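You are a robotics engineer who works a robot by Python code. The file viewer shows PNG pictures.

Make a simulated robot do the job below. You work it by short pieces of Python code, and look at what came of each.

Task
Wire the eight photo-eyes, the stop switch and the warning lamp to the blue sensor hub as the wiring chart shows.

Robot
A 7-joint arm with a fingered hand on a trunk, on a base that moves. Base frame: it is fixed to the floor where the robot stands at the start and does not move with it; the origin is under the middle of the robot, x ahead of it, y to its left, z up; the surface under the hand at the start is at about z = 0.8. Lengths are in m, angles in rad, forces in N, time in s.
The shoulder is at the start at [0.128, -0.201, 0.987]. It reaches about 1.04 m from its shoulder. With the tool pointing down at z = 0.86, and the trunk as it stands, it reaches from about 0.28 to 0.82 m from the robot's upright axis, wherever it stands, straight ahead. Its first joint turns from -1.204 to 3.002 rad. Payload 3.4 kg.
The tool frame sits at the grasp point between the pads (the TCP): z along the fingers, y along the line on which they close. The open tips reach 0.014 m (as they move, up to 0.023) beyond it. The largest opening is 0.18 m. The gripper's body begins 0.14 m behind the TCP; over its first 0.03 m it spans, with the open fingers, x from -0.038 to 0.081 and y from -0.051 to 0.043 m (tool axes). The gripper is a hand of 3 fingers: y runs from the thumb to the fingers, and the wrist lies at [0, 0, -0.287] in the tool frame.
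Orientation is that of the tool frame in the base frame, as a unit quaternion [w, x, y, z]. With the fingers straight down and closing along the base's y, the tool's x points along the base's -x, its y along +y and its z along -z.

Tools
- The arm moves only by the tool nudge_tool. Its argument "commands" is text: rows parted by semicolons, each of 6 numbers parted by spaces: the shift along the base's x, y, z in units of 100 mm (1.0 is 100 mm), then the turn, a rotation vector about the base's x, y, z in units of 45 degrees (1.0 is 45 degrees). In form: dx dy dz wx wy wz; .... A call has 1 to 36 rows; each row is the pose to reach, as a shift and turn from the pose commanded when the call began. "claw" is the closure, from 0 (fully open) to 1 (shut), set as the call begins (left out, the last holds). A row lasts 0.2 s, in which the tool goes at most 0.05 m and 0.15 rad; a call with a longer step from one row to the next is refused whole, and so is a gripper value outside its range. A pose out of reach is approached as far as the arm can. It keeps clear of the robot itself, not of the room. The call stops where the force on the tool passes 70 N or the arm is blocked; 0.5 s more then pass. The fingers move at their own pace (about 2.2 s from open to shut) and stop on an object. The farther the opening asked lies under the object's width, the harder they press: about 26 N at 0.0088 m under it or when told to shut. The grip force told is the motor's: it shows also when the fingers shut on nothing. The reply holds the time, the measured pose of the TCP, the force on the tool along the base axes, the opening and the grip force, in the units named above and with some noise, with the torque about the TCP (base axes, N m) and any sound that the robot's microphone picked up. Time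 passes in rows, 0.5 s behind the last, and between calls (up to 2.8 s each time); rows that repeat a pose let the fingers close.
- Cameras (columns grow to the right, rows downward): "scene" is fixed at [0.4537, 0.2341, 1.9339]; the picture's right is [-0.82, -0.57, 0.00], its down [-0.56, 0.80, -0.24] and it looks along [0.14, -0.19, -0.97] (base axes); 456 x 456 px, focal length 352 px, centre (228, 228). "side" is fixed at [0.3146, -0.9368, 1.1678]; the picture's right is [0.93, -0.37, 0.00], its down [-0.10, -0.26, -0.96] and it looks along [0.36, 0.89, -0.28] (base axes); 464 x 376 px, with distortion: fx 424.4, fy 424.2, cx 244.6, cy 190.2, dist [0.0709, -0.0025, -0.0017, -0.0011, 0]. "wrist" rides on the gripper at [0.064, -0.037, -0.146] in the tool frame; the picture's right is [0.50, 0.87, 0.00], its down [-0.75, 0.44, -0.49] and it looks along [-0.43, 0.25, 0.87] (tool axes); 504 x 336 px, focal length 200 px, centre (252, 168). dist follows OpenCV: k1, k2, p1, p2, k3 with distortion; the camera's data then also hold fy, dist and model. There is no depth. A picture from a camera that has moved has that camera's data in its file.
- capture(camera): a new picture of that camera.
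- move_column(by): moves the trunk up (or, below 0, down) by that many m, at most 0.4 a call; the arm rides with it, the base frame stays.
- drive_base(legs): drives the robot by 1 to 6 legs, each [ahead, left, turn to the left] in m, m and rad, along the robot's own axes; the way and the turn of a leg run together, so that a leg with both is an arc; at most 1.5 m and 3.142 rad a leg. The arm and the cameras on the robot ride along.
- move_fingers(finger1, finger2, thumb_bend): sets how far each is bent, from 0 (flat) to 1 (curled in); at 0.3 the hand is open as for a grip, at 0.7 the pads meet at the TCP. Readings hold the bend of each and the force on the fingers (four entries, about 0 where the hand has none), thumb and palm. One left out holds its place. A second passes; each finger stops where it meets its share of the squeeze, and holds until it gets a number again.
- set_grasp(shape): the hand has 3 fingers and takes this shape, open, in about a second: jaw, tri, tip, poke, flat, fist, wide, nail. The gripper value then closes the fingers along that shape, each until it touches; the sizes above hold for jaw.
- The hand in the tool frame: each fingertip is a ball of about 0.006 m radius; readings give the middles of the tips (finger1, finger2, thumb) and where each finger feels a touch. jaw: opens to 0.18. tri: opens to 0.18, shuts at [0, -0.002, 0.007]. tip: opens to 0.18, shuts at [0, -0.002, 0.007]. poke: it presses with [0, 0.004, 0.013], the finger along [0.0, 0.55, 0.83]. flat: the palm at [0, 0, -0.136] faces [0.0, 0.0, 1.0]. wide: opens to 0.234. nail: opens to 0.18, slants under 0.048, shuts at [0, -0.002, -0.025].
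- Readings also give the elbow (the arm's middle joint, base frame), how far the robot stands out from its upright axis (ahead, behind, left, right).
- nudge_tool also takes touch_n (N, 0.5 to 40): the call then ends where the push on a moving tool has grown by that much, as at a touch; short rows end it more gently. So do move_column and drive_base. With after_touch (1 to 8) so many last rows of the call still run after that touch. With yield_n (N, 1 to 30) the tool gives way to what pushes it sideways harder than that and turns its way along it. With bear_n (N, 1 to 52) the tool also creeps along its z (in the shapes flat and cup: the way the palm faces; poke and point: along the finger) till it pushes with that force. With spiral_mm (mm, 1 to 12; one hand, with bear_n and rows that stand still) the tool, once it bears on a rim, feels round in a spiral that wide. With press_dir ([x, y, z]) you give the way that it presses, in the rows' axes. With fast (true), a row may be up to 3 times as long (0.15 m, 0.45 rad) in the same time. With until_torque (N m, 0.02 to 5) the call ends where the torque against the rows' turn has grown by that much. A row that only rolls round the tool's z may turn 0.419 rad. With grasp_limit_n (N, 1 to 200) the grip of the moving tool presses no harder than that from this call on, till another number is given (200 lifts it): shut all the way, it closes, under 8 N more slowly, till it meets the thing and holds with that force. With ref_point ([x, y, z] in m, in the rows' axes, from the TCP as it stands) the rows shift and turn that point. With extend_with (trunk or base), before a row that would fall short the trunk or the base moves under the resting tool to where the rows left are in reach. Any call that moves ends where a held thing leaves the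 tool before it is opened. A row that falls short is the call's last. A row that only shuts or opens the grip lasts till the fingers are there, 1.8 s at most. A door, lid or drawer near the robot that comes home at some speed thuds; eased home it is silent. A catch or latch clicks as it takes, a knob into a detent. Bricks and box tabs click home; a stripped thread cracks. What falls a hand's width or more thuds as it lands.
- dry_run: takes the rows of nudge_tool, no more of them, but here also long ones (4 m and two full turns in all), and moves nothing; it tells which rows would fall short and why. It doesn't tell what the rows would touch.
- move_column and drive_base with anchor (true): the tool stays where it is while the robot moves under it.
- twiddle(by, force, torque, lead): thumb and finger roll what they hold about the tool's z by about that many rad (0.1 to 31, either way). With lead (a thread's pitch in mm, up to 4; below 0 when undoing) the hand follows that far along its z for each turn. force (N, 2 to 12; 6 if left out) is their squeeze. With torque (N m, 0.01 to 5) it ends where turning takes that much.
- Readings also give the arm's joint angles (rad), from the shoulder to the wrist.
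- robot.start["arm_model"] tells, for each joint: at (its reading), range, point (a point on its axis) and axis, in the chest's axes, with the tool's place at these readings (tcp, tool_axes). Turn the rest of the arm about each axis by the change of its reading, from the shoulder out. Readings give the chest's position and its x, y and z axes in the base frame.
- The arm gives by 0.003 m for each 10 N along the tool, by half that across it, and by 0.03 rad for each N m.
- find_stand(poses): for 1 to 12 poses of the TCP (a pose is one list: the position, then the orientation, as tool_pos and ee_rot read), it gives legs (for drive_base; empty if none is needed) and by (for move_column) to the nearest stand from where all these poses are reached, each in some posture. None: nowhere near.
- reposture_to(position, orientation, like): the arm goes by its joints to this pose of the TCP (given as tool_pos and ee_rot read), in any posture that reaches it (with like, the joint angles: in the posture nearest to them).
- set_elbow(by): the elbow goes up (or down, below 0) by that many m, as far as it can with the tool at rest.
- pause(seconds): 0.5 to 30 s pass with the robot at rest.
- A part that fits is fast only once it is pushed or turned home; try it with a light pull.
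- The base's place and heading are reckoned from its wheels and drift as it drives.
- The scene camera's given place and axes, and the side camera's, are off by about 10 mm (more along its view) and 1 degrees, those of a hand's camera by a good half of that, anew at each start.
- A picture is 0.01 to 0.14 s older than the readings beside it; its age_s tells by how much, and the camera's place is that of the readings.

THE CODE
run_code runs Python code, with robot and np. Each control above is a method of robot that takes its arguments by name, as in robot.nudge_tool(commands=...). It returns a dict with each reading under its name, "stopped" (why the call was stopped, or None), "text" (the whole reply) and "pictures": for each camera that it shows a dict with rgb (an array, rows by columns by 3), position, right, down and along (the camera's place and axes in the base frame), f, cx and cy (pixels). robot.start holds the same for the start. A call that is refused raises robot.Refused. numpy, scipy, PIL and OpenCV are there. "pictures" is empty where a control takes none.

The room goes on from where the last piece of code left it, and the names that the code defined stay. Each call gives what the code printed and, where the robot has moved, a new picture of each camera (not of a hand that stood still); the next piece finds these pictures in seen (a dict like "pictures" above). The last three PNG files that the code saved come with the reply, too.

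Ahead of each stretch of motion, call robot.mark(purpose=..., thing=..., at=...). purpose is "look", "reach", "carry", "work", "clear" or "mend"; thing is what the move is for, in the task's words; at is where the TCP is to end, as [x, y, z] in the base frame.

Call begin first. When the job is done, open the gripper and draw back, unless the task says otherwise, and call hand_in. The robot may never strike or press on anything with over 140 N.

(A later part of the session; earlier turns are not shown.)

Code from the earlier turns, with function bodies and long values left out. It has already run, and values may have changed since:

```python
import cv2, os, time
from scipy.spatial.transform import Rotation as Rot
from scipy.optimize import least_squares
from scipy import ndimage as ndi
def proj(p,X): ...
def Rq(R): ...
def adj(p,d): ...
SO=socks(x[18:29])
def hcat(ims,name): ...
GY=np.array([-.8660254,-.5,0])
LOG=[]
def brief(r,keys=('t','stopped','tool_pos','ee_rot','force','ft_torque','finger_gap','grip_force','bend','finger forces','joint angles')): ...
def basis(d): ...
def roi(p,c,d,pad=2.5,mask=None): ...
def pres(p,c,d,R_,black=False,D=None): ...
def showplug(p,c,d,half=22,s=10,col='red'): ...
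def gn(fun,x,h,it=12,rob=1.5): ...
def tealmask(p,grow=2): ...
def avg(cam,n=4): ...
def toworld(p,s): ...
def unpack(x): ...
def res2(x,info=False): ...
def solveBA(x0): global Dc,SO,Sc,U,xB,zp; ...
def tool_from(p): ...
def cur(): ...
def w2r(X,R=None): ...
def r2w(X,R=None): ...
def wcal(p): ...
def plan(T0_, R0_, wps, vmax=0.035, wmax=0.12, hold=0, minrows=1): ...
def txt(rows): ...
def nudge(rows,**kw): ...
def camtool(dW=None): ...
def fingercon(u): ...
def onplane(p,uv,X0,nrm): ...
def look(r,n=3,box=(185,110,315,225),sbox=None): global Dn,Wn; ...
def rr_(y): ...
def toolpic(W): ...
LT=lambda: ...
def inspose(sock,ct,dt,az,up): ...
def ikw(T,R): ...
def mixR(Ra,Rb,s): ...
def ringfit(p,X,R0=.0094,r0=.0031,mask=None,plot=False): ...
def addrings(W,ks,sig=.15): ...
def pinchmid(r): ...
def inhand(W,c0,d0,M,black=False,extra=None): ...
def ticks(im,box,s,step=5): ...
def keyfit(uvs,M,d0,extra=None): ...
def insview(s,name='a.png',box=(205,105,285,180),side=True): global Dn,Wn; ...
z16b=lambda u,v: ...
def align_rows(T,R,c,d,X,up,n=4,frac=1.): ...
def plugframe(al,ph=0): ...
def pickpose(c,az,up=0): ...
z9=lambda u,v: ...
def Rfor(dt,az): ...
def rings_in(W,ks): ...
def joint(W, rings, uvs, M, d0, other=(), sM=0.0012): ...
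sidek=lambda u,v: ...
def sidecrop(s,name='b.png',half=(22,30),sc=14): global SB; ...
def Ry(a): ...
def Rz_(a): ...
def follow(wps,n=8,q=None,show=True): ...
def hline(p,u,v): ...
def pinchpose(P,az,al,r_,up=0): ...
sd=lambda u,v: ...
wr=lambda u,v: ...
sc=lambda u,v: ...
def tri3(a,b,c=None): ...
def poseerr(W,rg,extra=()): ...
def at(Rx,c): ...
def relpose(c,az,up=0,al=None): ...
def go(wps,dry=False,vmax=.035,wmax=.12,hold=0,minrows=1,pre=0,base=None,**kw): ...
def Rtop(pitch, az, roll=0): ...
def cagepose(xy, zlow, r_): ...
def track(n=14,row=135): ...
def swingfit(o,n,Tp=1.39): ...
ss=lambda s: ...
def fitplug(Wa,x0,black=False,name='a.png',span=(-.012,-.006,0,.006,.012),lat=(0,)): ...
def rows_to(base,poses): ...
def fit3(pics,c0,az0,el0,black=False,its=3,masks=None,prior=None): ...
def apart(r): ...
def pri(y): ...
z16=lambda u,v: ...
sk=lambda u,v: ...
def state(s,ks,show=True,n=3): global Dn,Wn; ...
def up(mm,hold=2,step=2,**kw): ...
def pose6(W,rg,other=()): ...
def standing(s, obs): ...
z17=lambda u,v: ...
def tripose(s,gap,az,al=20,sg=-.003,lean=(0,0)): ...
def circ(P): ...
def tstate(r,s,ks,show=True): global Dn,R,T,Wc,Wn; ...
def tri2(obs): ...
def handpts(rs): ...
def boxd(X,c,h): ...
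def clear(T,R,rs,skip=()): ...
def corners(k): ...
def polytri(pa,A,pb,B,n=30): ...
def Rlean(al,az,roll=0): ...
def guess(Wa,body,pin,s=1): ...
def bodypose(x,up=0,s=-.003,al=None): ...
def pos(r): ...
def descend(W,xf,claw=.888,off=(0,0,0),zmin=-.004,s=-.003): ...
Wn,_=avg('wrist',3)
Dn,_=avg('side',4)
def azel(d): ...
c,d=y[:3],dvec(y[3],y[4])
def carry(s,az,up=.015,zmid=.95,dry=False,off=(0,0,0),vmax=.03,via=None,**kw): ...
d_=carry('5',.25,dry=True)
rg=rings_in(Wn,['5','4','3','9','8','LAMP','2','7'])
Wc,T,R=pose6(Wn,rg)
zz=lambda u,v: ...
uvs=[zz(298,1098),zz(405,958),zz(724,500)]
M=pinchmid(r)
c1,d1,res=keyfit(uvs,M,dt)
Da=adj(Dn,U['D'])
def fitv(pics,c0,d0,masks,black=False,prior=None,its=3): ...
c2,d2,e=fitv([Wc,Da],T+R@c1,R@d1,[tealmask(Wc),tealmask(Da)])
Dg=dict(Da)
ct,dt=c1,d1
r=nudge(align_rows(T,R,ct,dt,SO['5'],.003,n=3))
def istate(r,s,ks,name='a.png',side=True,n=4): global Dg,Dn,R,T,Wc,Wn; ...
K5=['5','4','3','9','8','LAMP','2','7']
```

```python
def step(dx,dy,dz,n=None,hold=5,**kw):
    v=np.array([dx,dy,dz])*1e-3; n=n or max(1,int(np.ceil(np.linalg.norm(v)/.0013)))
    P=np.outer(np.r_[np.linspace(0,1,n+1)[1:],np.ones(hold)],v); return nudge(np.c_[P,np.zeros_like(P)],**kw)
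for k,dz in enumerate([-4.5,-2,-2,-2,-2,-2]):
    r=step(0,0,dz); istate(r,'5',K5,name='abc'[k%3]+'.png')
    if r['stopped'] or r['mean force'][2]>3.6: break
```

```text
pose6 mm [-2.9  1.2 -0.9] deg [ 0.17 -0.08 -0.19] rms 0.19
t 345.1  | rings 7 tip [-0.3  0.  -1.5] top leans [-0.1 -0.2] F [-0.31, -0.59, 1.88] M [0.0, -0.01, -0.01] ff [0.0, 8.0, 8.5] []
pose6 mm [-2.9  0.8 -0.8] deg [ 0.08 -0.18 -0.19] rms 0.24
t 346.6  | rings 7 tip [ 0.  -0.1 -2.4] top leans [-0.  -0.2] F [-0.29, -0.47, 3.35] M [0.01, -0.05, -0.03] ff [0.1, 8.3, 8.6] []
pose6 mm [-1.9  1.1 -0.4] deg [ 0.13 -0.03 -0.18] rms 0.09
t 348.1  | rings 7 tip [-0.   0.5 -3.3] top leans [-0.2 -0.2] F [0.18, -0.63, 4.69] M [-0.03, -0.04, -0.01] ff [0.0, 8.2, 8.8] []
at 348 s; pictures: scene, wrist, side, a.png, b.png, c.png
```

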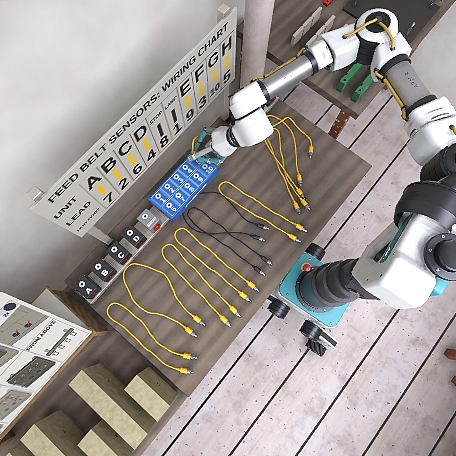

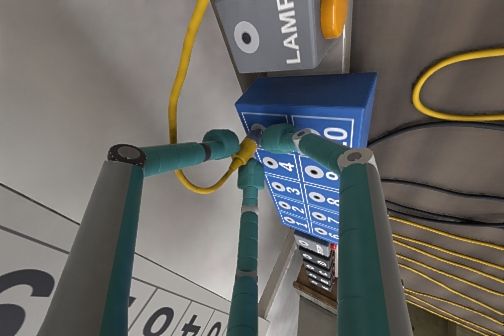

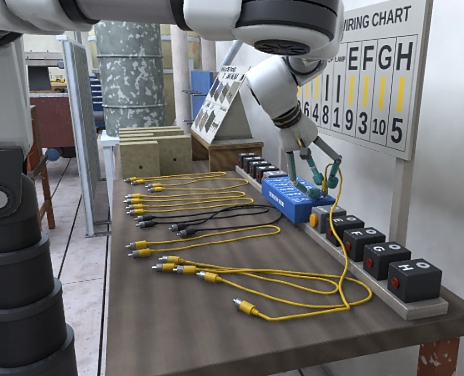

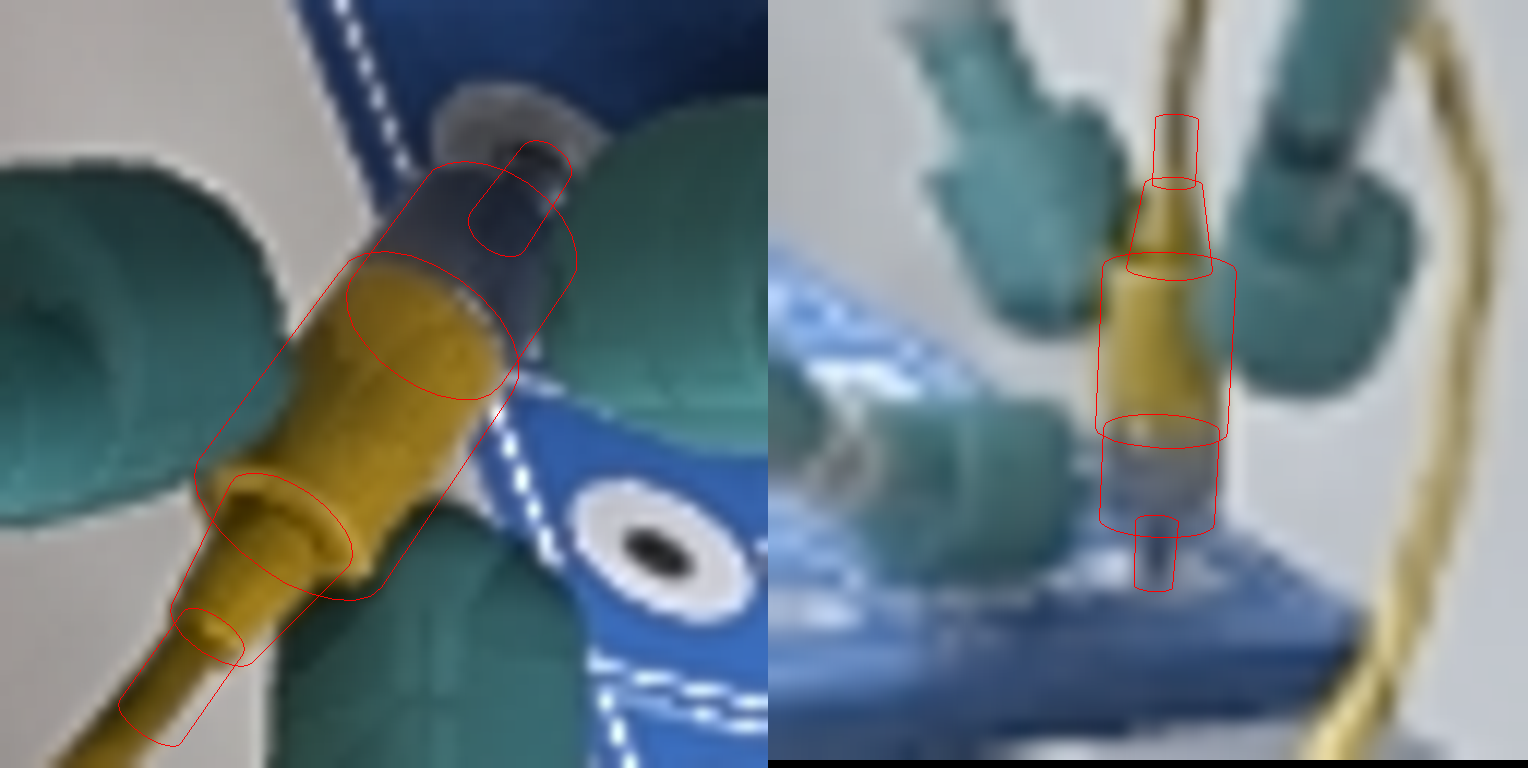

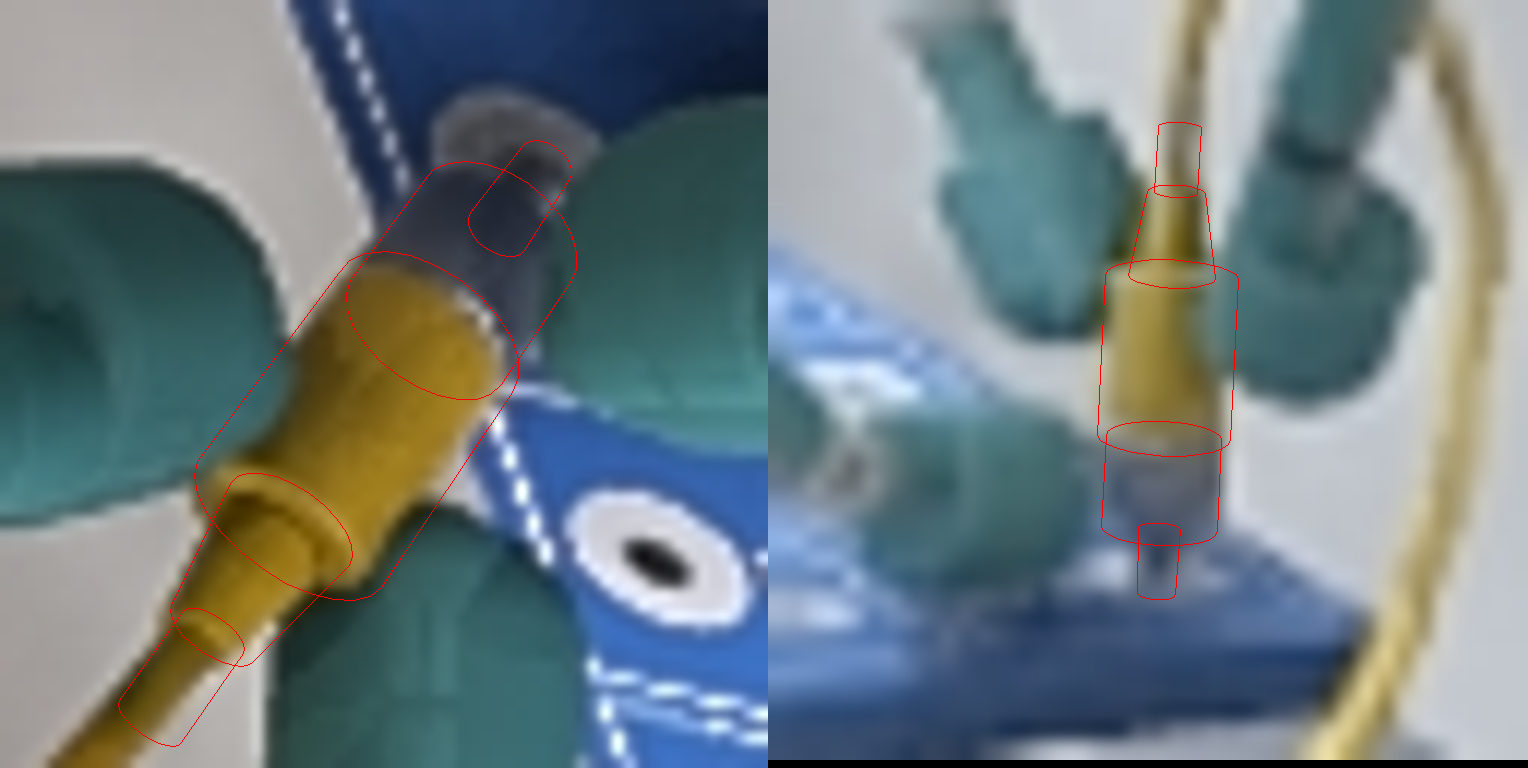

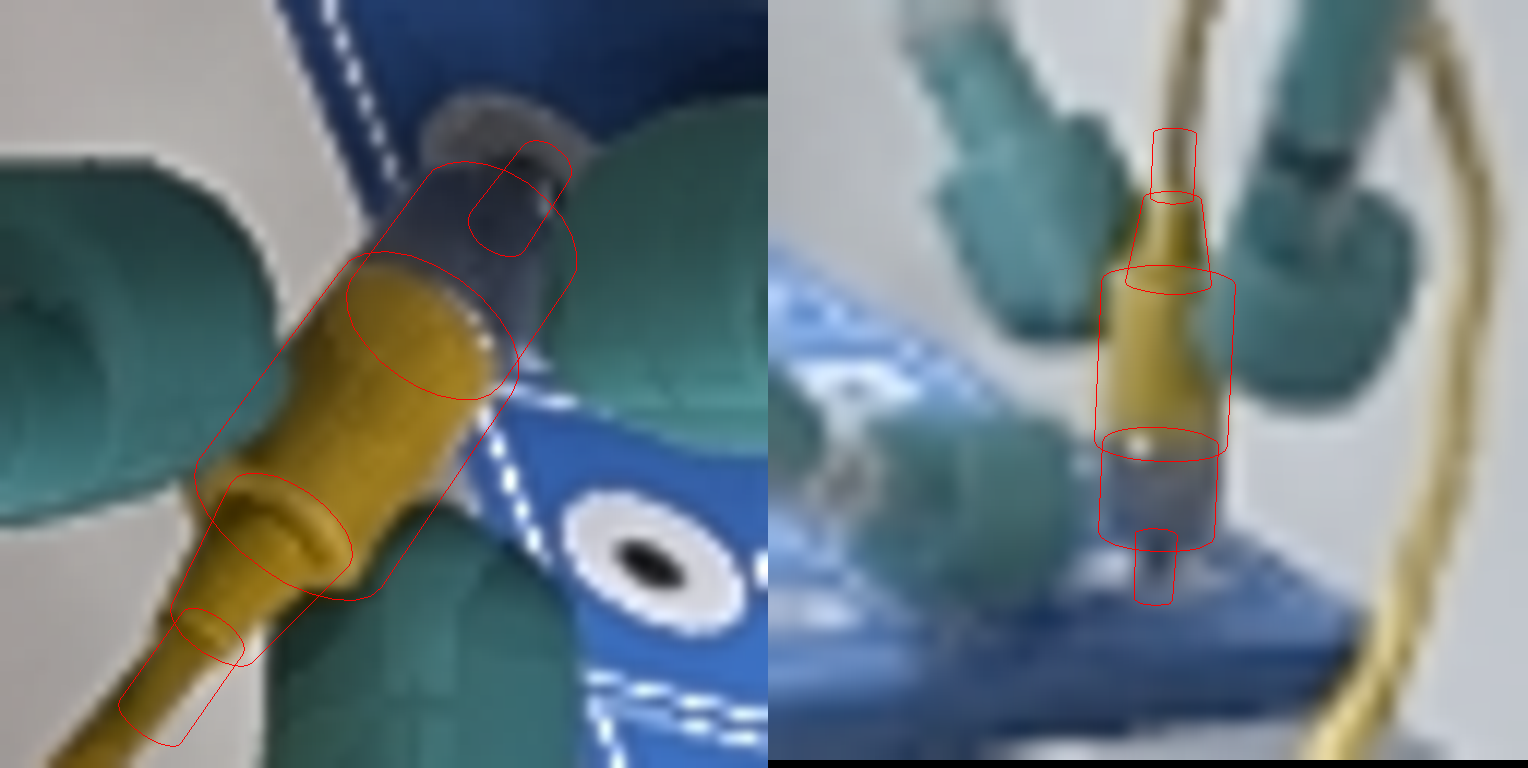

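```python
def yel(W):
    f=W['rgb'].astype(np.float32); return cv2.GaussianBlur(((f[...,0]+f[...,1])/2-f[...,2]),(0,0),.6)
def shift_at(Wref,W,s_,half=7,c=None,d=None,fn=yel):
    c=ct if c is None else c; d=dt if d is None else d
    u,v=np.round(proj(camtool(),c+d*s_)[0]).astype(int); A=fn(Wref); B=fn(W); Y,X=np.mgrid[v-half:v+half+1,u-half:u+half+1].astype(np.float32)
    a=A[v-half:v+half+1,u-half:u+half+1]
    res=cv2.matchTemplate(B[v-half-12:v+half+13,u-half-12:u+half+13],a,cv2.TM_CCOEFF_NORMED); j,i=np.unravel_index(res.argmax(),res.shape)
    def fun(y):
        b=ndi.map_coordinates(B,[Y+y[1],X+y[0]],order=3); return ((b-b.mean())/b.std()-(a-a.mean())/a.std()).ravel()
    f=least_squares(fun,[i-12.,j-12.],diff_step=None,x_scale=1.,method='lm'); return f.x
def slid(Wref,W):
    p=camtool(); sh=shift_at(Wref,W,-.012); X=ct+dt*-.012; vw=X-p['position']; n=np.cross(vw,dt); n/=np.linalg.norm(n)
    J=np.c_[proj(p,X+dt*.001)[0]-proj(p,X)[0],proj(p,X+n*.001)[0]-proj(p,X)[0]]; return np.linalg.solve(J,sh)
# picture without load: rebuild from the reply of the hover
Wref=LOG[-4]['pictures']['wrist']; print(LOG[-4]['t'])
for r_ in LOG[-3:]: print(r_['t'],r_['mean force'],np.round(slid(Wref,r_['pictures']['wrist']),2))
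for k,dz in enumerate([-2,-2]):
    r=step(0,-.3,dz); istate(r,'5',K5,name='ab'[k]+'.png'); print('plug in hand (along, across) mm',np.round(slid(Wref,Wn),2)); apart(r)
    if r['stopped'] or r['mean force'][2]>7.2: break
```

```text
Traceback (most recent call last):
  File "code159", line 16, in <module>
    Wref=LOG[-4]['pictures']['wrist']; print(LOG[-4]['t'])
         ~~~~~~~~~~~~~~~~~~~^^^^^^^^^
KeyError: 'wrist'
at 348 s; pictures: none, as the robot has not moved
```

```python
Wref=Wn
for k,dz in enumerate([-2,-2]):
    r=step(0,-.3,dz); istate(r,'5',K5,name='ab'[k]+'.png'); print('plug in hand (along, across) mm',np.round(slid(Wref,Wn),2)); apart(r)
    if r['stopped'] or r['mean force'][2]>7.2: break
```

```text
pose6 mm [-2.   0.4  0. ] deg [ 0.14 -0.1  -0.16] rms 0.18
t 349.6  | rings 7 tip [-0.  -0.3 -4.5] top leans [-0.2 -0.2] F [-0.02, -0.51, 6.38] M [-0.03, -0.03, 0.01] ff [0.1, 8.5, 8.8] []
plug in hand (along, across) mm [-0.2  -0.11]
tips apart 22.3 touches apart 15.6 psi [42. -6.]
pose6 mm [-1.4  0.3  0.1] deg [ 0.12 -0.12 -0.14] rms 0.14
t 351.1  | rings 7 tip [ 0.6 -0.5 -5.7] top leans [-0.3 -0.3] F [-0.01, -0.85, 7.88] M [0.0, -0.07, -0.04] ff [0.1, 8.8, 9.0] []
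plug in hand (along, across) mm [-1.06 -0.78]
tips apart 22.5 touches apart 15.7 psi [42.  2.]
at 351 s; pictures: scene, wrist, side, a.png, b.png
```

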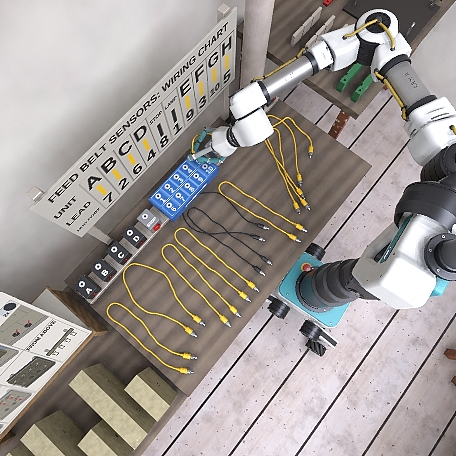

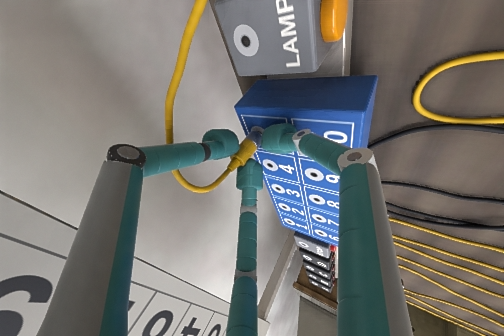

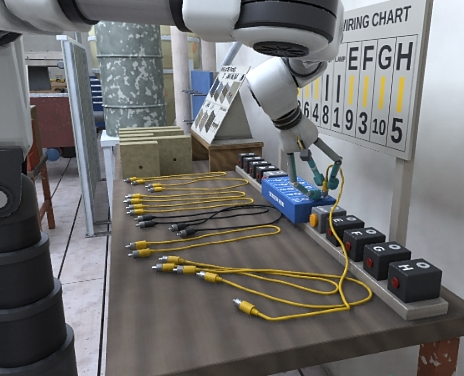

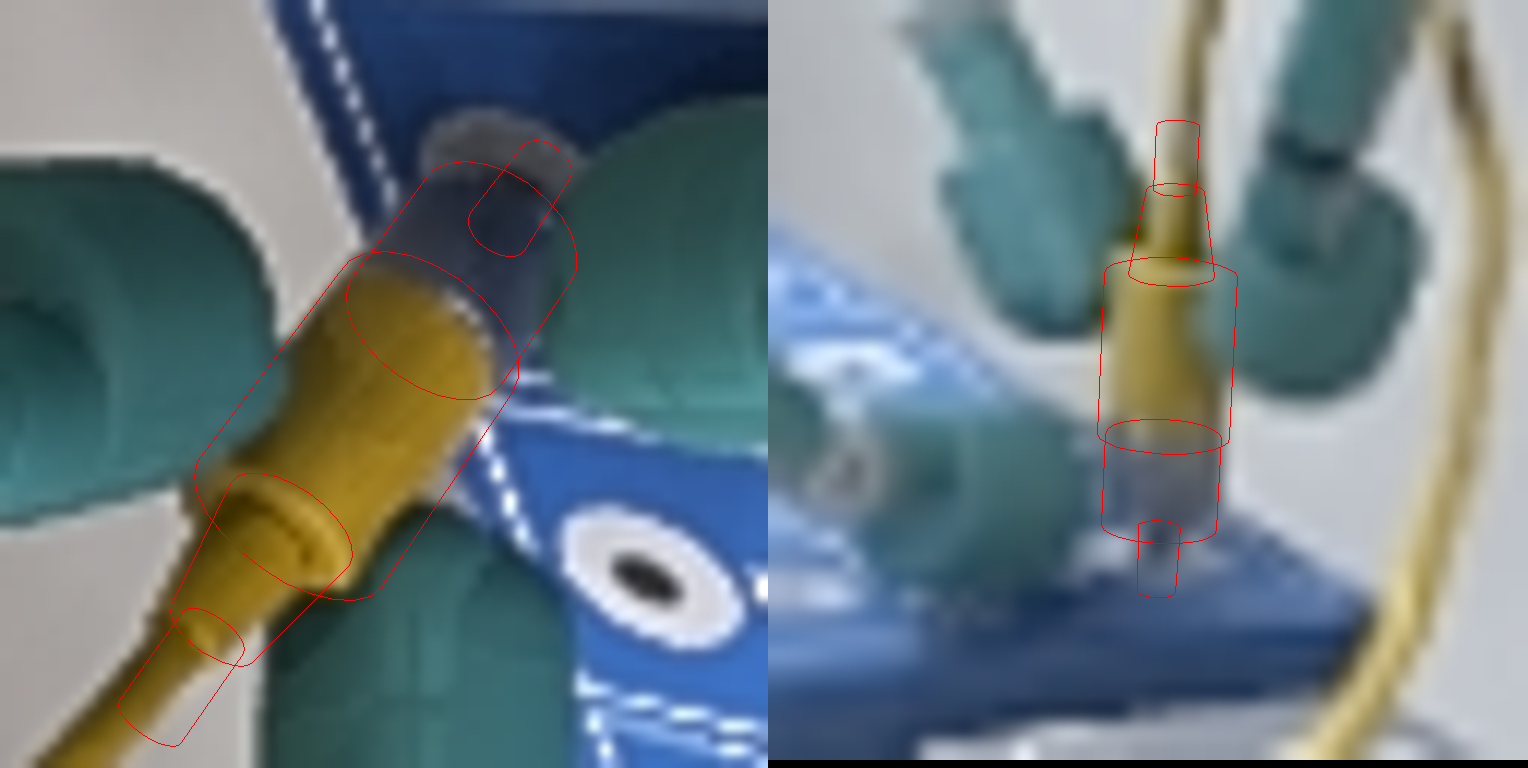

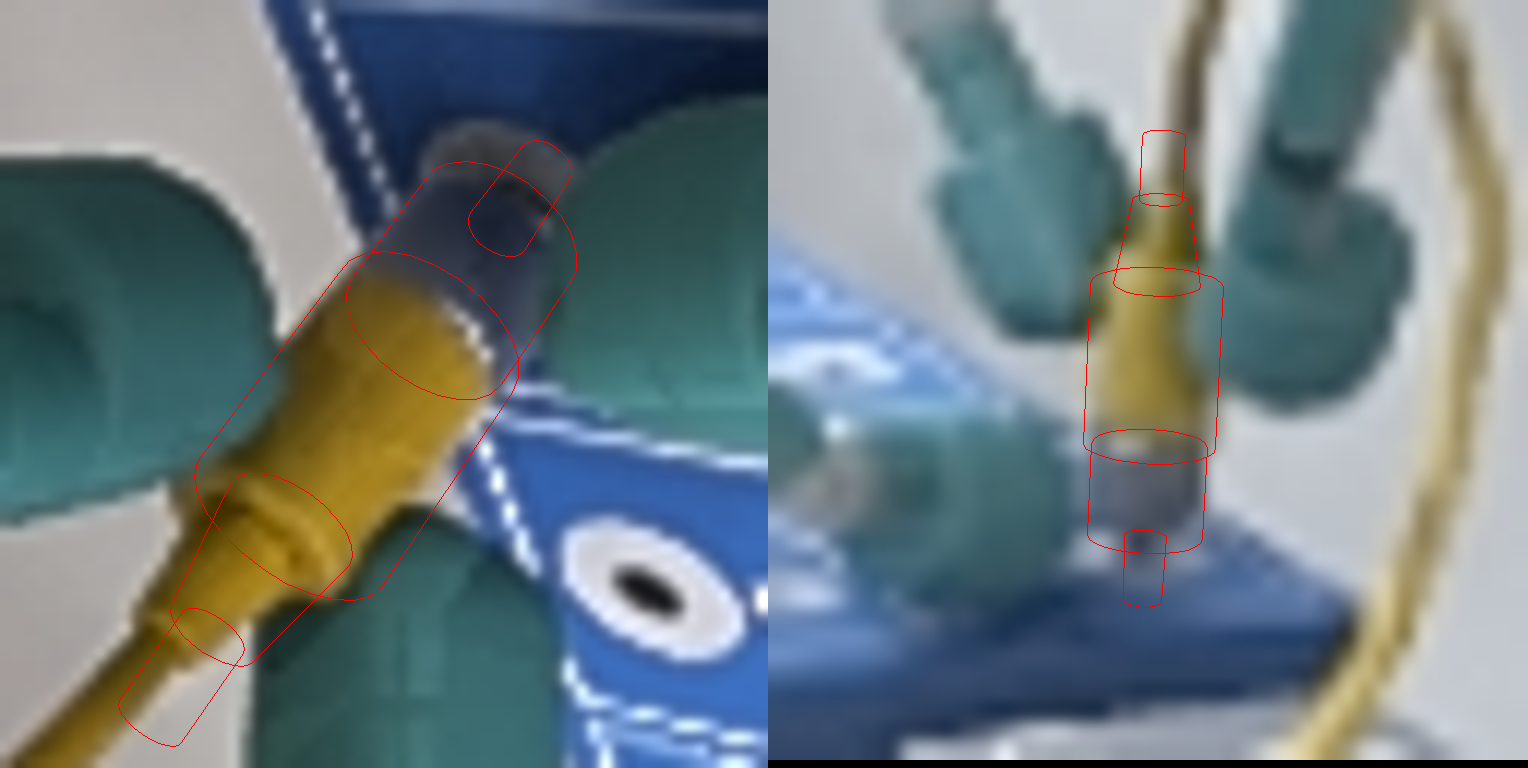

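```python
r=step(0,.3,4,n=2); istate(r,'5',K5,name='a.png'); print('plug in hand (along, across) mm',np.round(slid(Wref,Wn),2)); apart(r)
r=step(0,.3,min(4,r['mean force'][2]*.95),n=2); istate(r,'5',K5,name='b.png'); print('plug in hand (along, across) mm',np.round(slid(Wref,Wn),2)); apart(r)
```

```text
pose6 mm [-2.3  0.4 -0.3] deg [ 0.17 -0.1  -0.1 ] rms 0.15
t 352.6  | rings 7 tip [-0.2 -0.4 -5. ] top leans [-0.1 -0.2] F [-0.09, -0.76, 3.04] M [-0.02, -0.05, -0.05] ff [0.0, 8.5, 8.7] []
plug in hand (along, across) mm [-0.02 -0.41]
tips apart 22.5 touches apart 14.6 psi [ 29. -10.]
pose6 mm [-2.3  1.2 -0.7] deg [ 0.24 -0.09 -0.24] rms 0.25
t 354.1  | rings 7 tip [-0.2  0.2 -3.8] top leans [ 0.  -0.2] F [0.17, -0.6, -1.59] M [-0.04, 0.02, -0.03] ff [0.1, 7.5, 8.3] []
plug in hand (along, across) mm [ 1.15 -0.2 ]
tips apart 21.3 touches apart 14.4 psi [21. -2.]
at 354 s; pictures: scene, wrist, side, a.png, b.png
```

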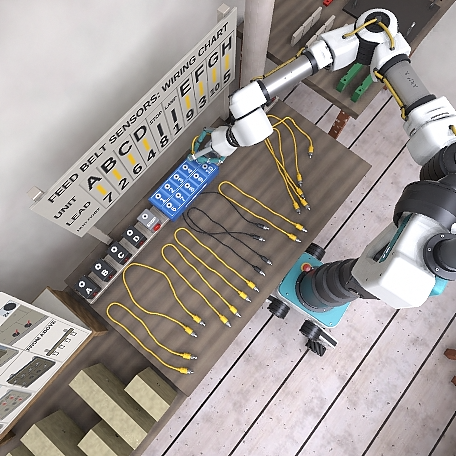

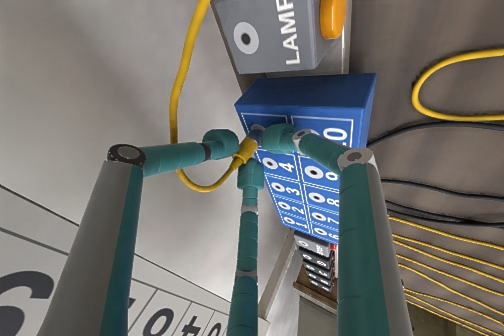

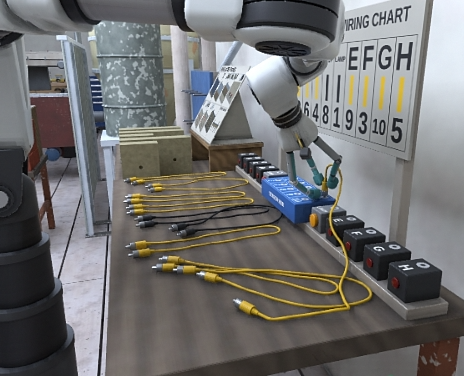

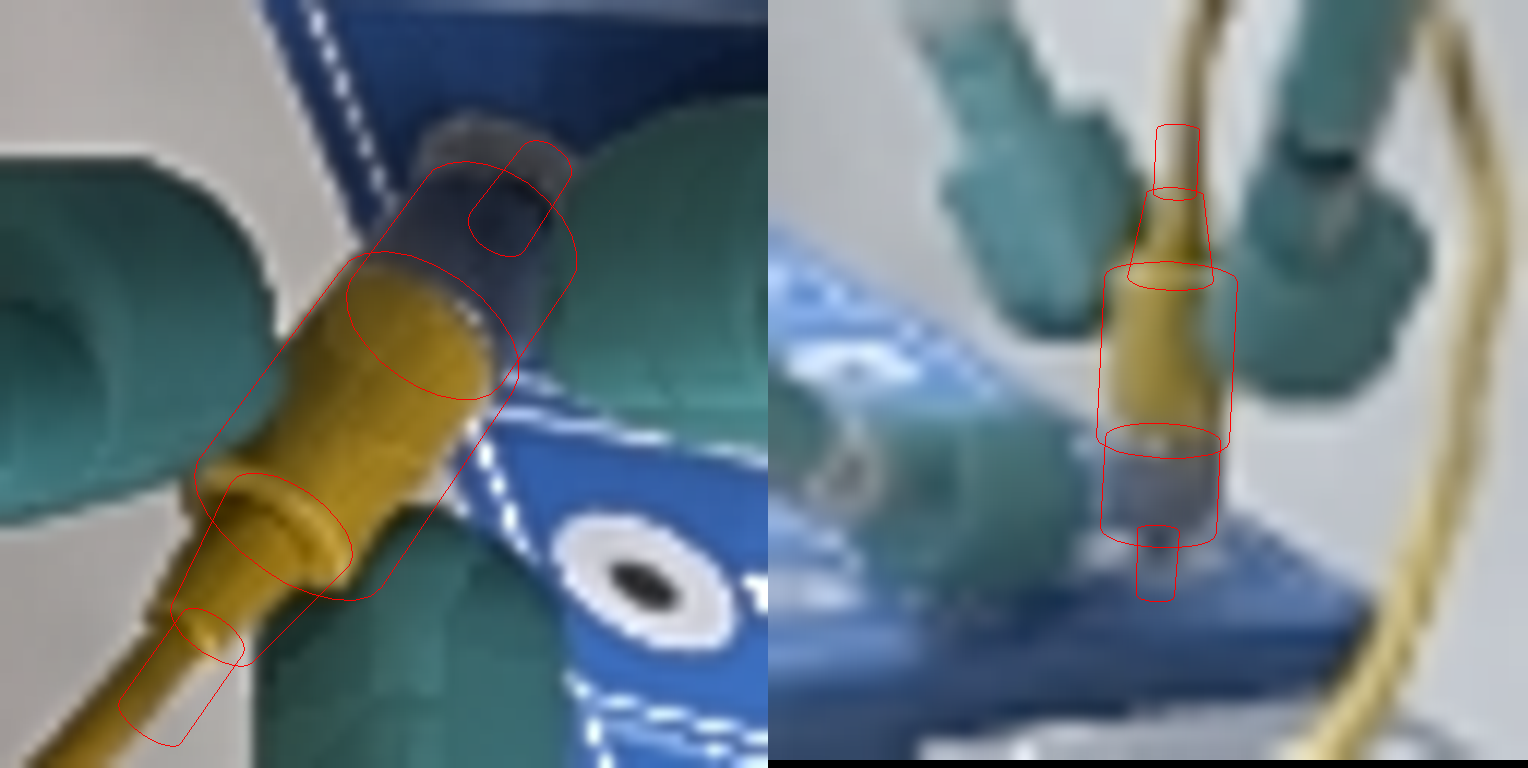

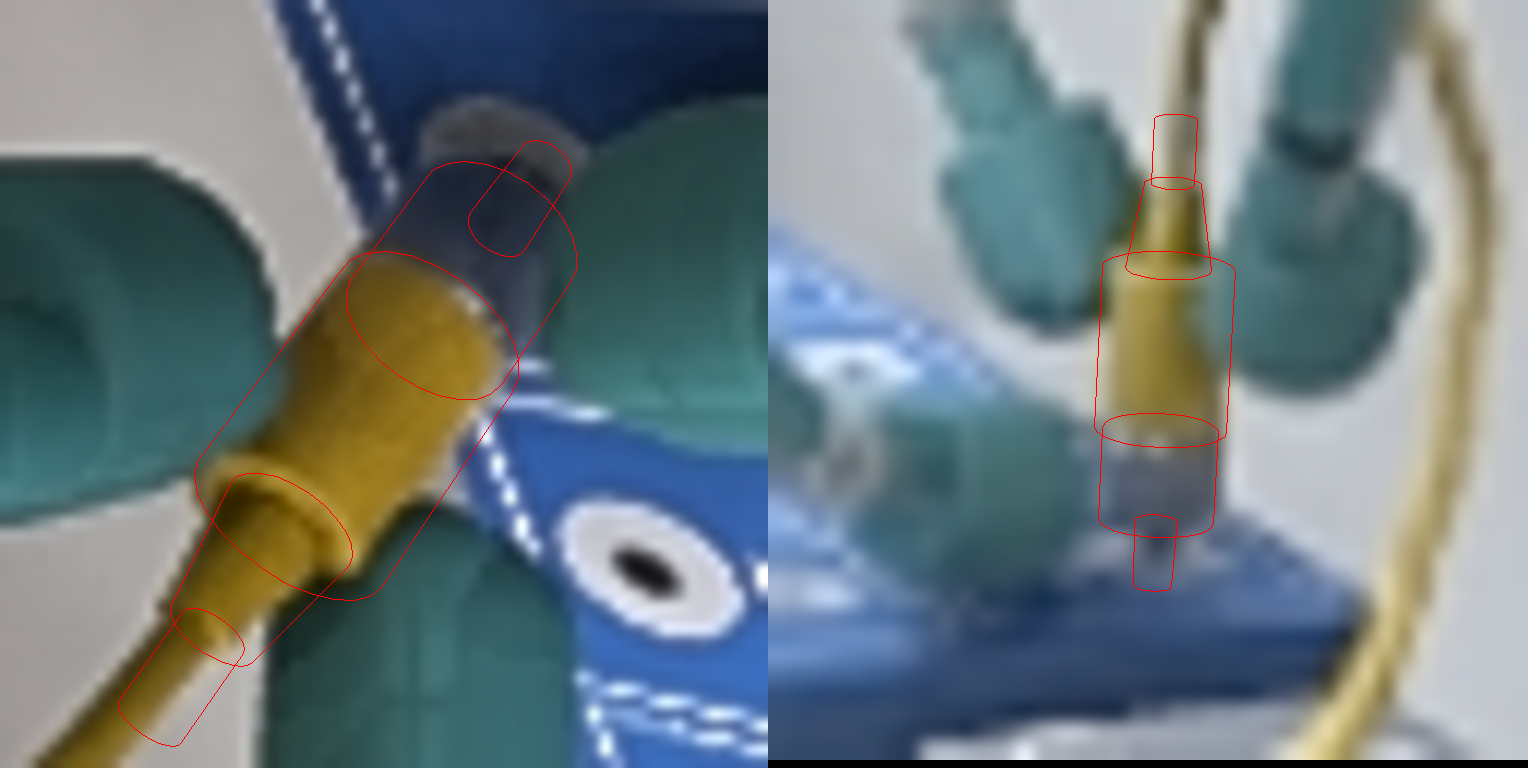

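```python
RS=.0098
def shoulderpose(P,az,al=35,r_=RS):
    R=Rlean(al,az); return np.array(P)-R@(.5*r_*GY+[0,0,.007]),R
gap=.0043; Ps=SO['5']+[.0005,0,gap+.0315+.0105]
Ts,Rs=shoulderpose(Ps,.25); print(Ts-T,np.degrees(Rot.from_matrix(Rs@R.T).as_rotvec()))
P=[(T+[0,0,-.001],R),(T+[0,0,-.001],R)]+[(T+(Ts-T)*u,mixR(R,Rs,u)) for u in(.25,.7,1)]
r=nudge(rows_to((T,R),P),claw=.85); print(r['fingertips'],r['force'])
def sstate(r,s,ks,c,d,name='a.png',side=True,n=4):
    global Wn,Wc,T,R,Dn,Dg
    import io,contextlib
    Wn,_=avg('wrist',n)
    with contextlib.redirect_stdout(io.StringIO()): rg=rings_in(Wn,ks)
    Wc,T,R=pose6(Wn,rg); tips=T+np.array(r['fingertips'])@R.T-SO[s]
    print('t',r['t'],(r['stopped'] or '')[:40],'| rings',len(rg),'T',np.round((T-SO[s])*1e3,1),'mid',np.round(tips[1:].mean(0)*1e3,1),'f2-th',np.round((tips[1]-tips[2])*1e3,1),'F',r.get('mean force') or r['force'],'M',r['ft_torque'],'ff',[r['finger forces'][i] for i in(0,1,4)],[l for l in r['text'].split('\n') if 'sound' in l or 'hear' in l or 'click' in l])
    ims=[showplug(Wc,c,d,32,12)]
    if side:
        Dn,_=avg('side',n); Dg=adj(Dn,U['D']); Dg['rgb']=(255*(Dn['rgb']/255.)**.7).astype(np.uint8); ims.append(showplug(Dg,c,d,20,19))
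    if name: hcat(ims,name)
DOWN=np.array([0,0,-1.]); stand=lambda s,gap:(SO[s]+[0,0,.0215+gap],DOWN)
sstate(r,'5',K5,*stand('5',gap))
```

```text
[-0.0004 -0.0019  0.0157] [-7.6561  0.9813  0.2378]
[[0.0167, 0.01, 0.0065], [-0.0161, 0.0098, 0.0075], [-0.0007, -0.0189, 0.0079]] [0.4, -0.4, 0.1]
pose6 mm [-2.7 -0.  -0.4] deg [ 0.1  -0.1  -0.16] rms 0.16
t 355.7  | rings 7 T [-7.3 -2.6 50. ] mid [ 4.5  0.7 49.2] f2-th [-9.  31.3 -0.3] F [0.4, -0.4, 0.1] M [0.01, -0.01, -0.02] ff [0.0, 0.0, 0.1] []
at 356 s; pictures: scene, wrist, side, a.png
```

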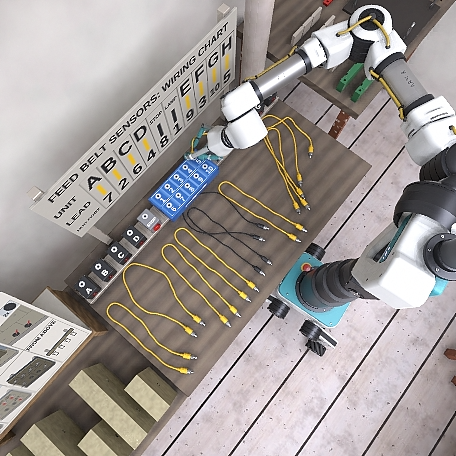

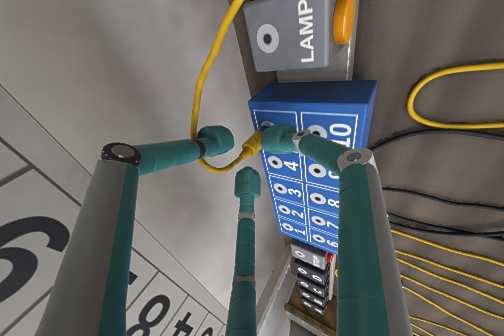

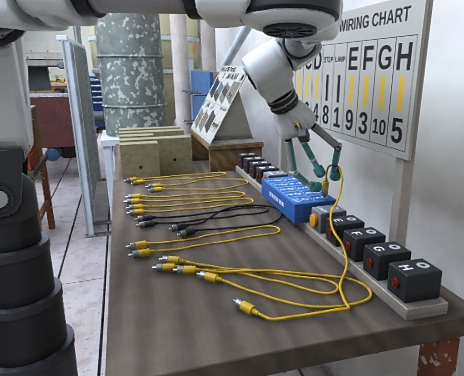

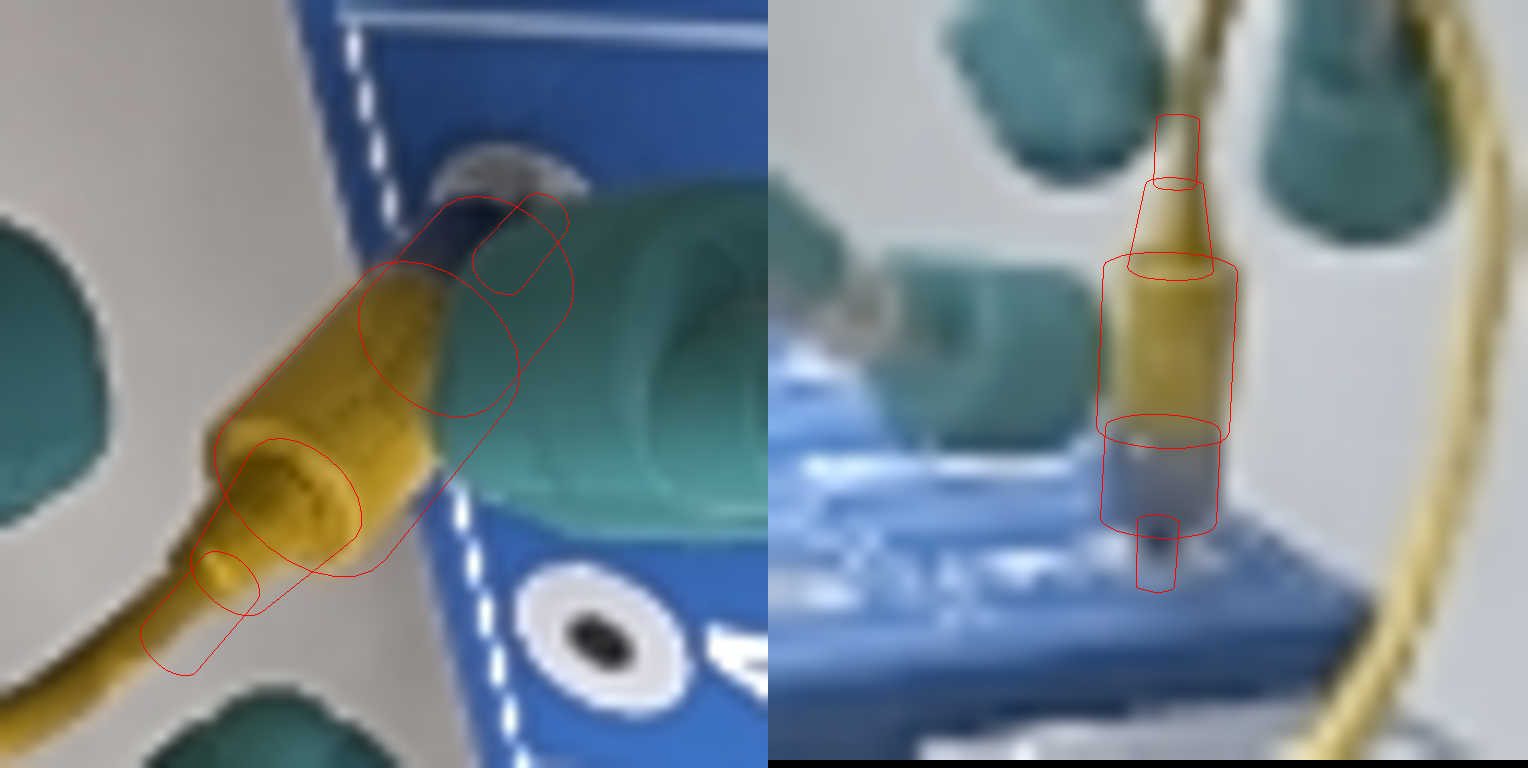

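```python
def clk(p,c,d,half,s,u,v):
    a,b=proj(p,c+d*.004)[0]; return np.array([int(a-half)+u/s,int(b-half)+v/s])
c0,d0=stand('5',gap)
cS,dS=standing('5',[(Wc,-.0204,clk(Wc,c0,d0,32,12,200,575),.4),(Wc,-.01,clk(Wc,c0,d0,32,12,283,492),.4),(Dg,-.01,clk(Dg,c0,d0,20,19,1181-768,268),.4),(Dg,-.0204,clk(Dg,c0,d0,20,19,1188-768,185),.5)])
print('shoulder',np.round((cS-dS*.01-SO['5'])*1e3,1))
r=robot.move_fingers(finger2=.687,thumb_bend=.687); LOG.append(r); print(r['fingertips'],r.get('touch'),r['bend']); apart(r)
sstate(r,'5',K5,cS,dS)
```

```text
gap mm 4.6 top leans [ 2.6 -0.4] res [ 0.5 -0.  -0.2 -0.   0.5 -0.2  0.5 -0.3 -0.5  0.1]
shoulder [ 1.8 -0.2 36. ]
[[0.0167, 0.01, 0.0065], [-0.0094, 0.006, 0.0081], [-0.0006, -0.0105, 0.0076]] None [0.64, 0.68, 0.68]
tips apart 18.7
pose6 mm [-2.6 -0.1 -0.3] deg [ 0.1  -0.09 -0.16] rms 0.17
t 356.5  | rings 7 T [-7.2 -2.4 50. ] mid [ 1.4  0.3 46.7] f2-th [-4.8 18.1 -0.8] F [-0.35, -0.23, -0.02] M [0.02, -0.01, -0.01] ff [0.0, 0.1, 0.1] []
at 357 s; pictures: scene, wrist, side, a.png
```

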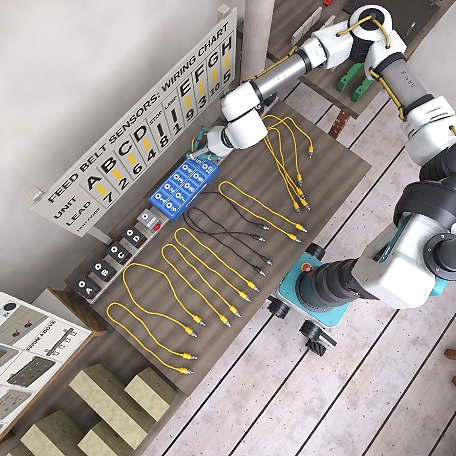

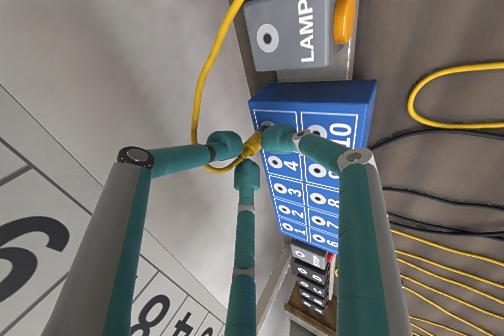

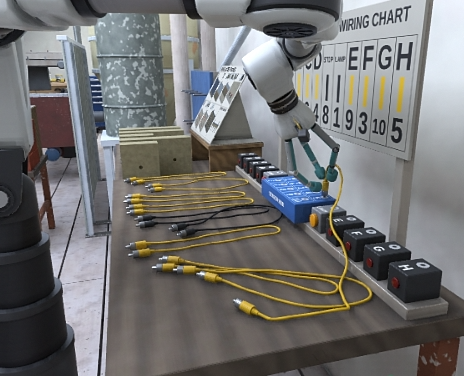

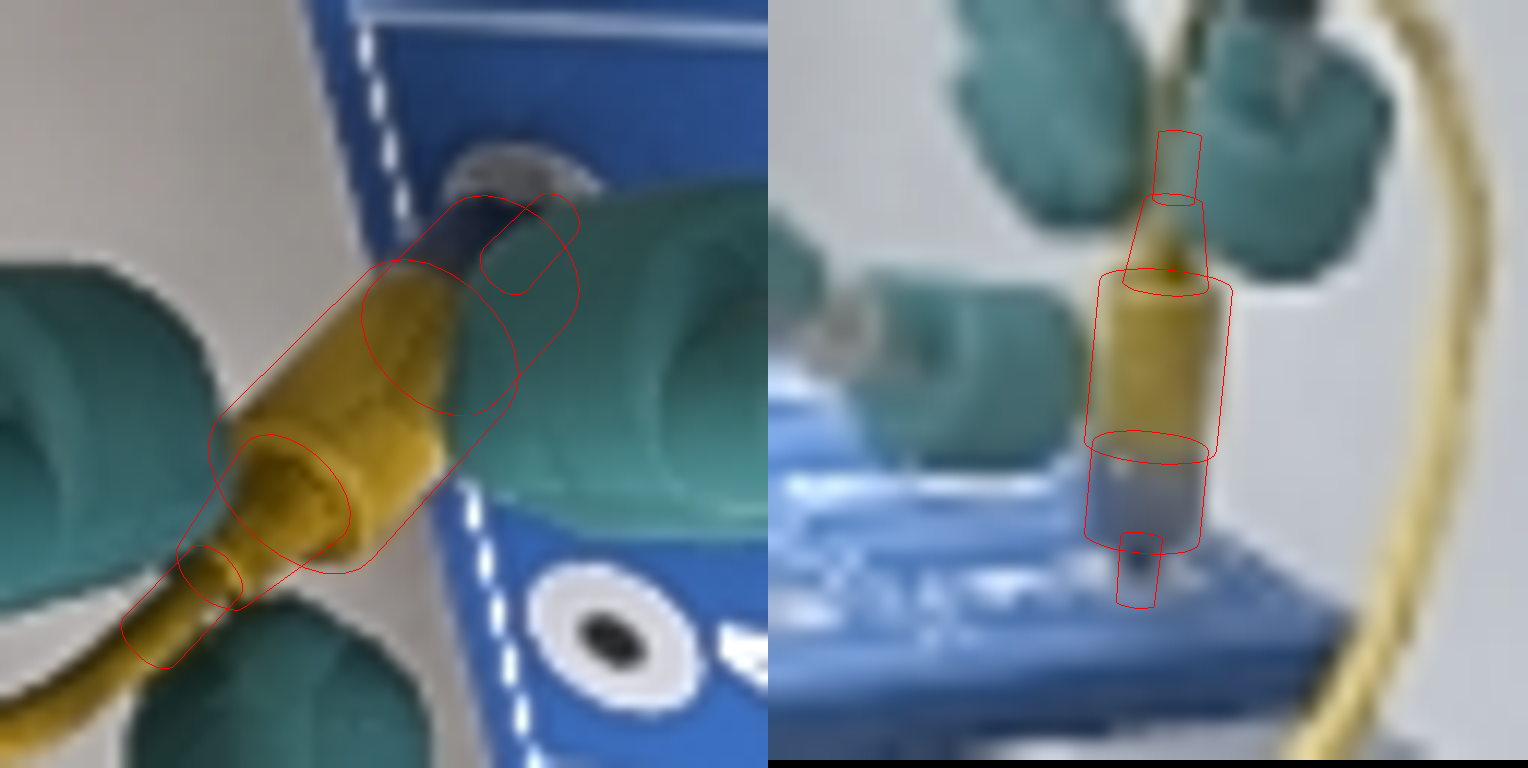

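```python
r=robot.move_fingers(finger2=.694,thumb_bend=.694); LOG.append(r); print(r['fingertips'],r['finger forces']); apart(r)
for k,(dx,dz) in enumerate([(-.3,-7),(-.8,-5)]):
    r=step(dx,dx*.25,dz,n=3); sstate(r,'5',K5,cS,dS,name='ab'[k]+'.png'); apart(r)
    if r.get('touch'): print([None if t is None else np.round((T+R@np.array(t)-SO['5'])*1e3,1) for t in r['touch']])
    if r['stopped'] or np.hypot(*r['mean force'][:2])>2.5: break
```

```text
[[0.0167, 0.01, 0.0065], [-0.0064, 0.0049, 0.0073], [0.0003, -0.0086, 0.0061]] [0.1, 2.2, 0.0, 0.0, 1.7, 0.1]
tips apart 15.1 touches apart 6.4 psi [36. 29.]
pose6 mm [-3.3 -0.5 -0.3] deg [ 0.16  0.   -0.14] rms 0.12
t 360.1  | rings 7 T [-7.9 -1.5 43.6] mid [-0.1  0.7 41.1] f2-th [ 1.2 11.9  0.1] F [-0.94, 0.05, 3.13] M [0.01, -0.01, 0.0] ff [0.0, 3.6, 2.7] []
tips apart 12.0 touches apart 10.2 psi [35. 64.]
[None, array([ 2.9,  7. , 36.6]), array([ 4.9, -3. , 37.4])]
pose6 mm [-2.2  0.1 -0.5] deg [ 0.12 -0.1  -0.11] rms 0.15
t 362.4 stopped in row 8: the held thing left th | rings 7 T [-9.7 -2.9 37. ] mid [-0.8  1.1 32.6] f2-th [-1.1 17.1  2.8] F [-1.84, -0.95, 3.89] M [-0.01, -0.05, -0.03] ff [0.1, 2.1, 4.1] []
tips apart 17.4 touches apart 13.2 psi [56. 73.]
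[None, array([ 3.6,  8.8, 30.8]), array([ 6.5, -3.9, 28.9])]
at 363 s; pictures: scene, wrist, side, a.png, b.png
```

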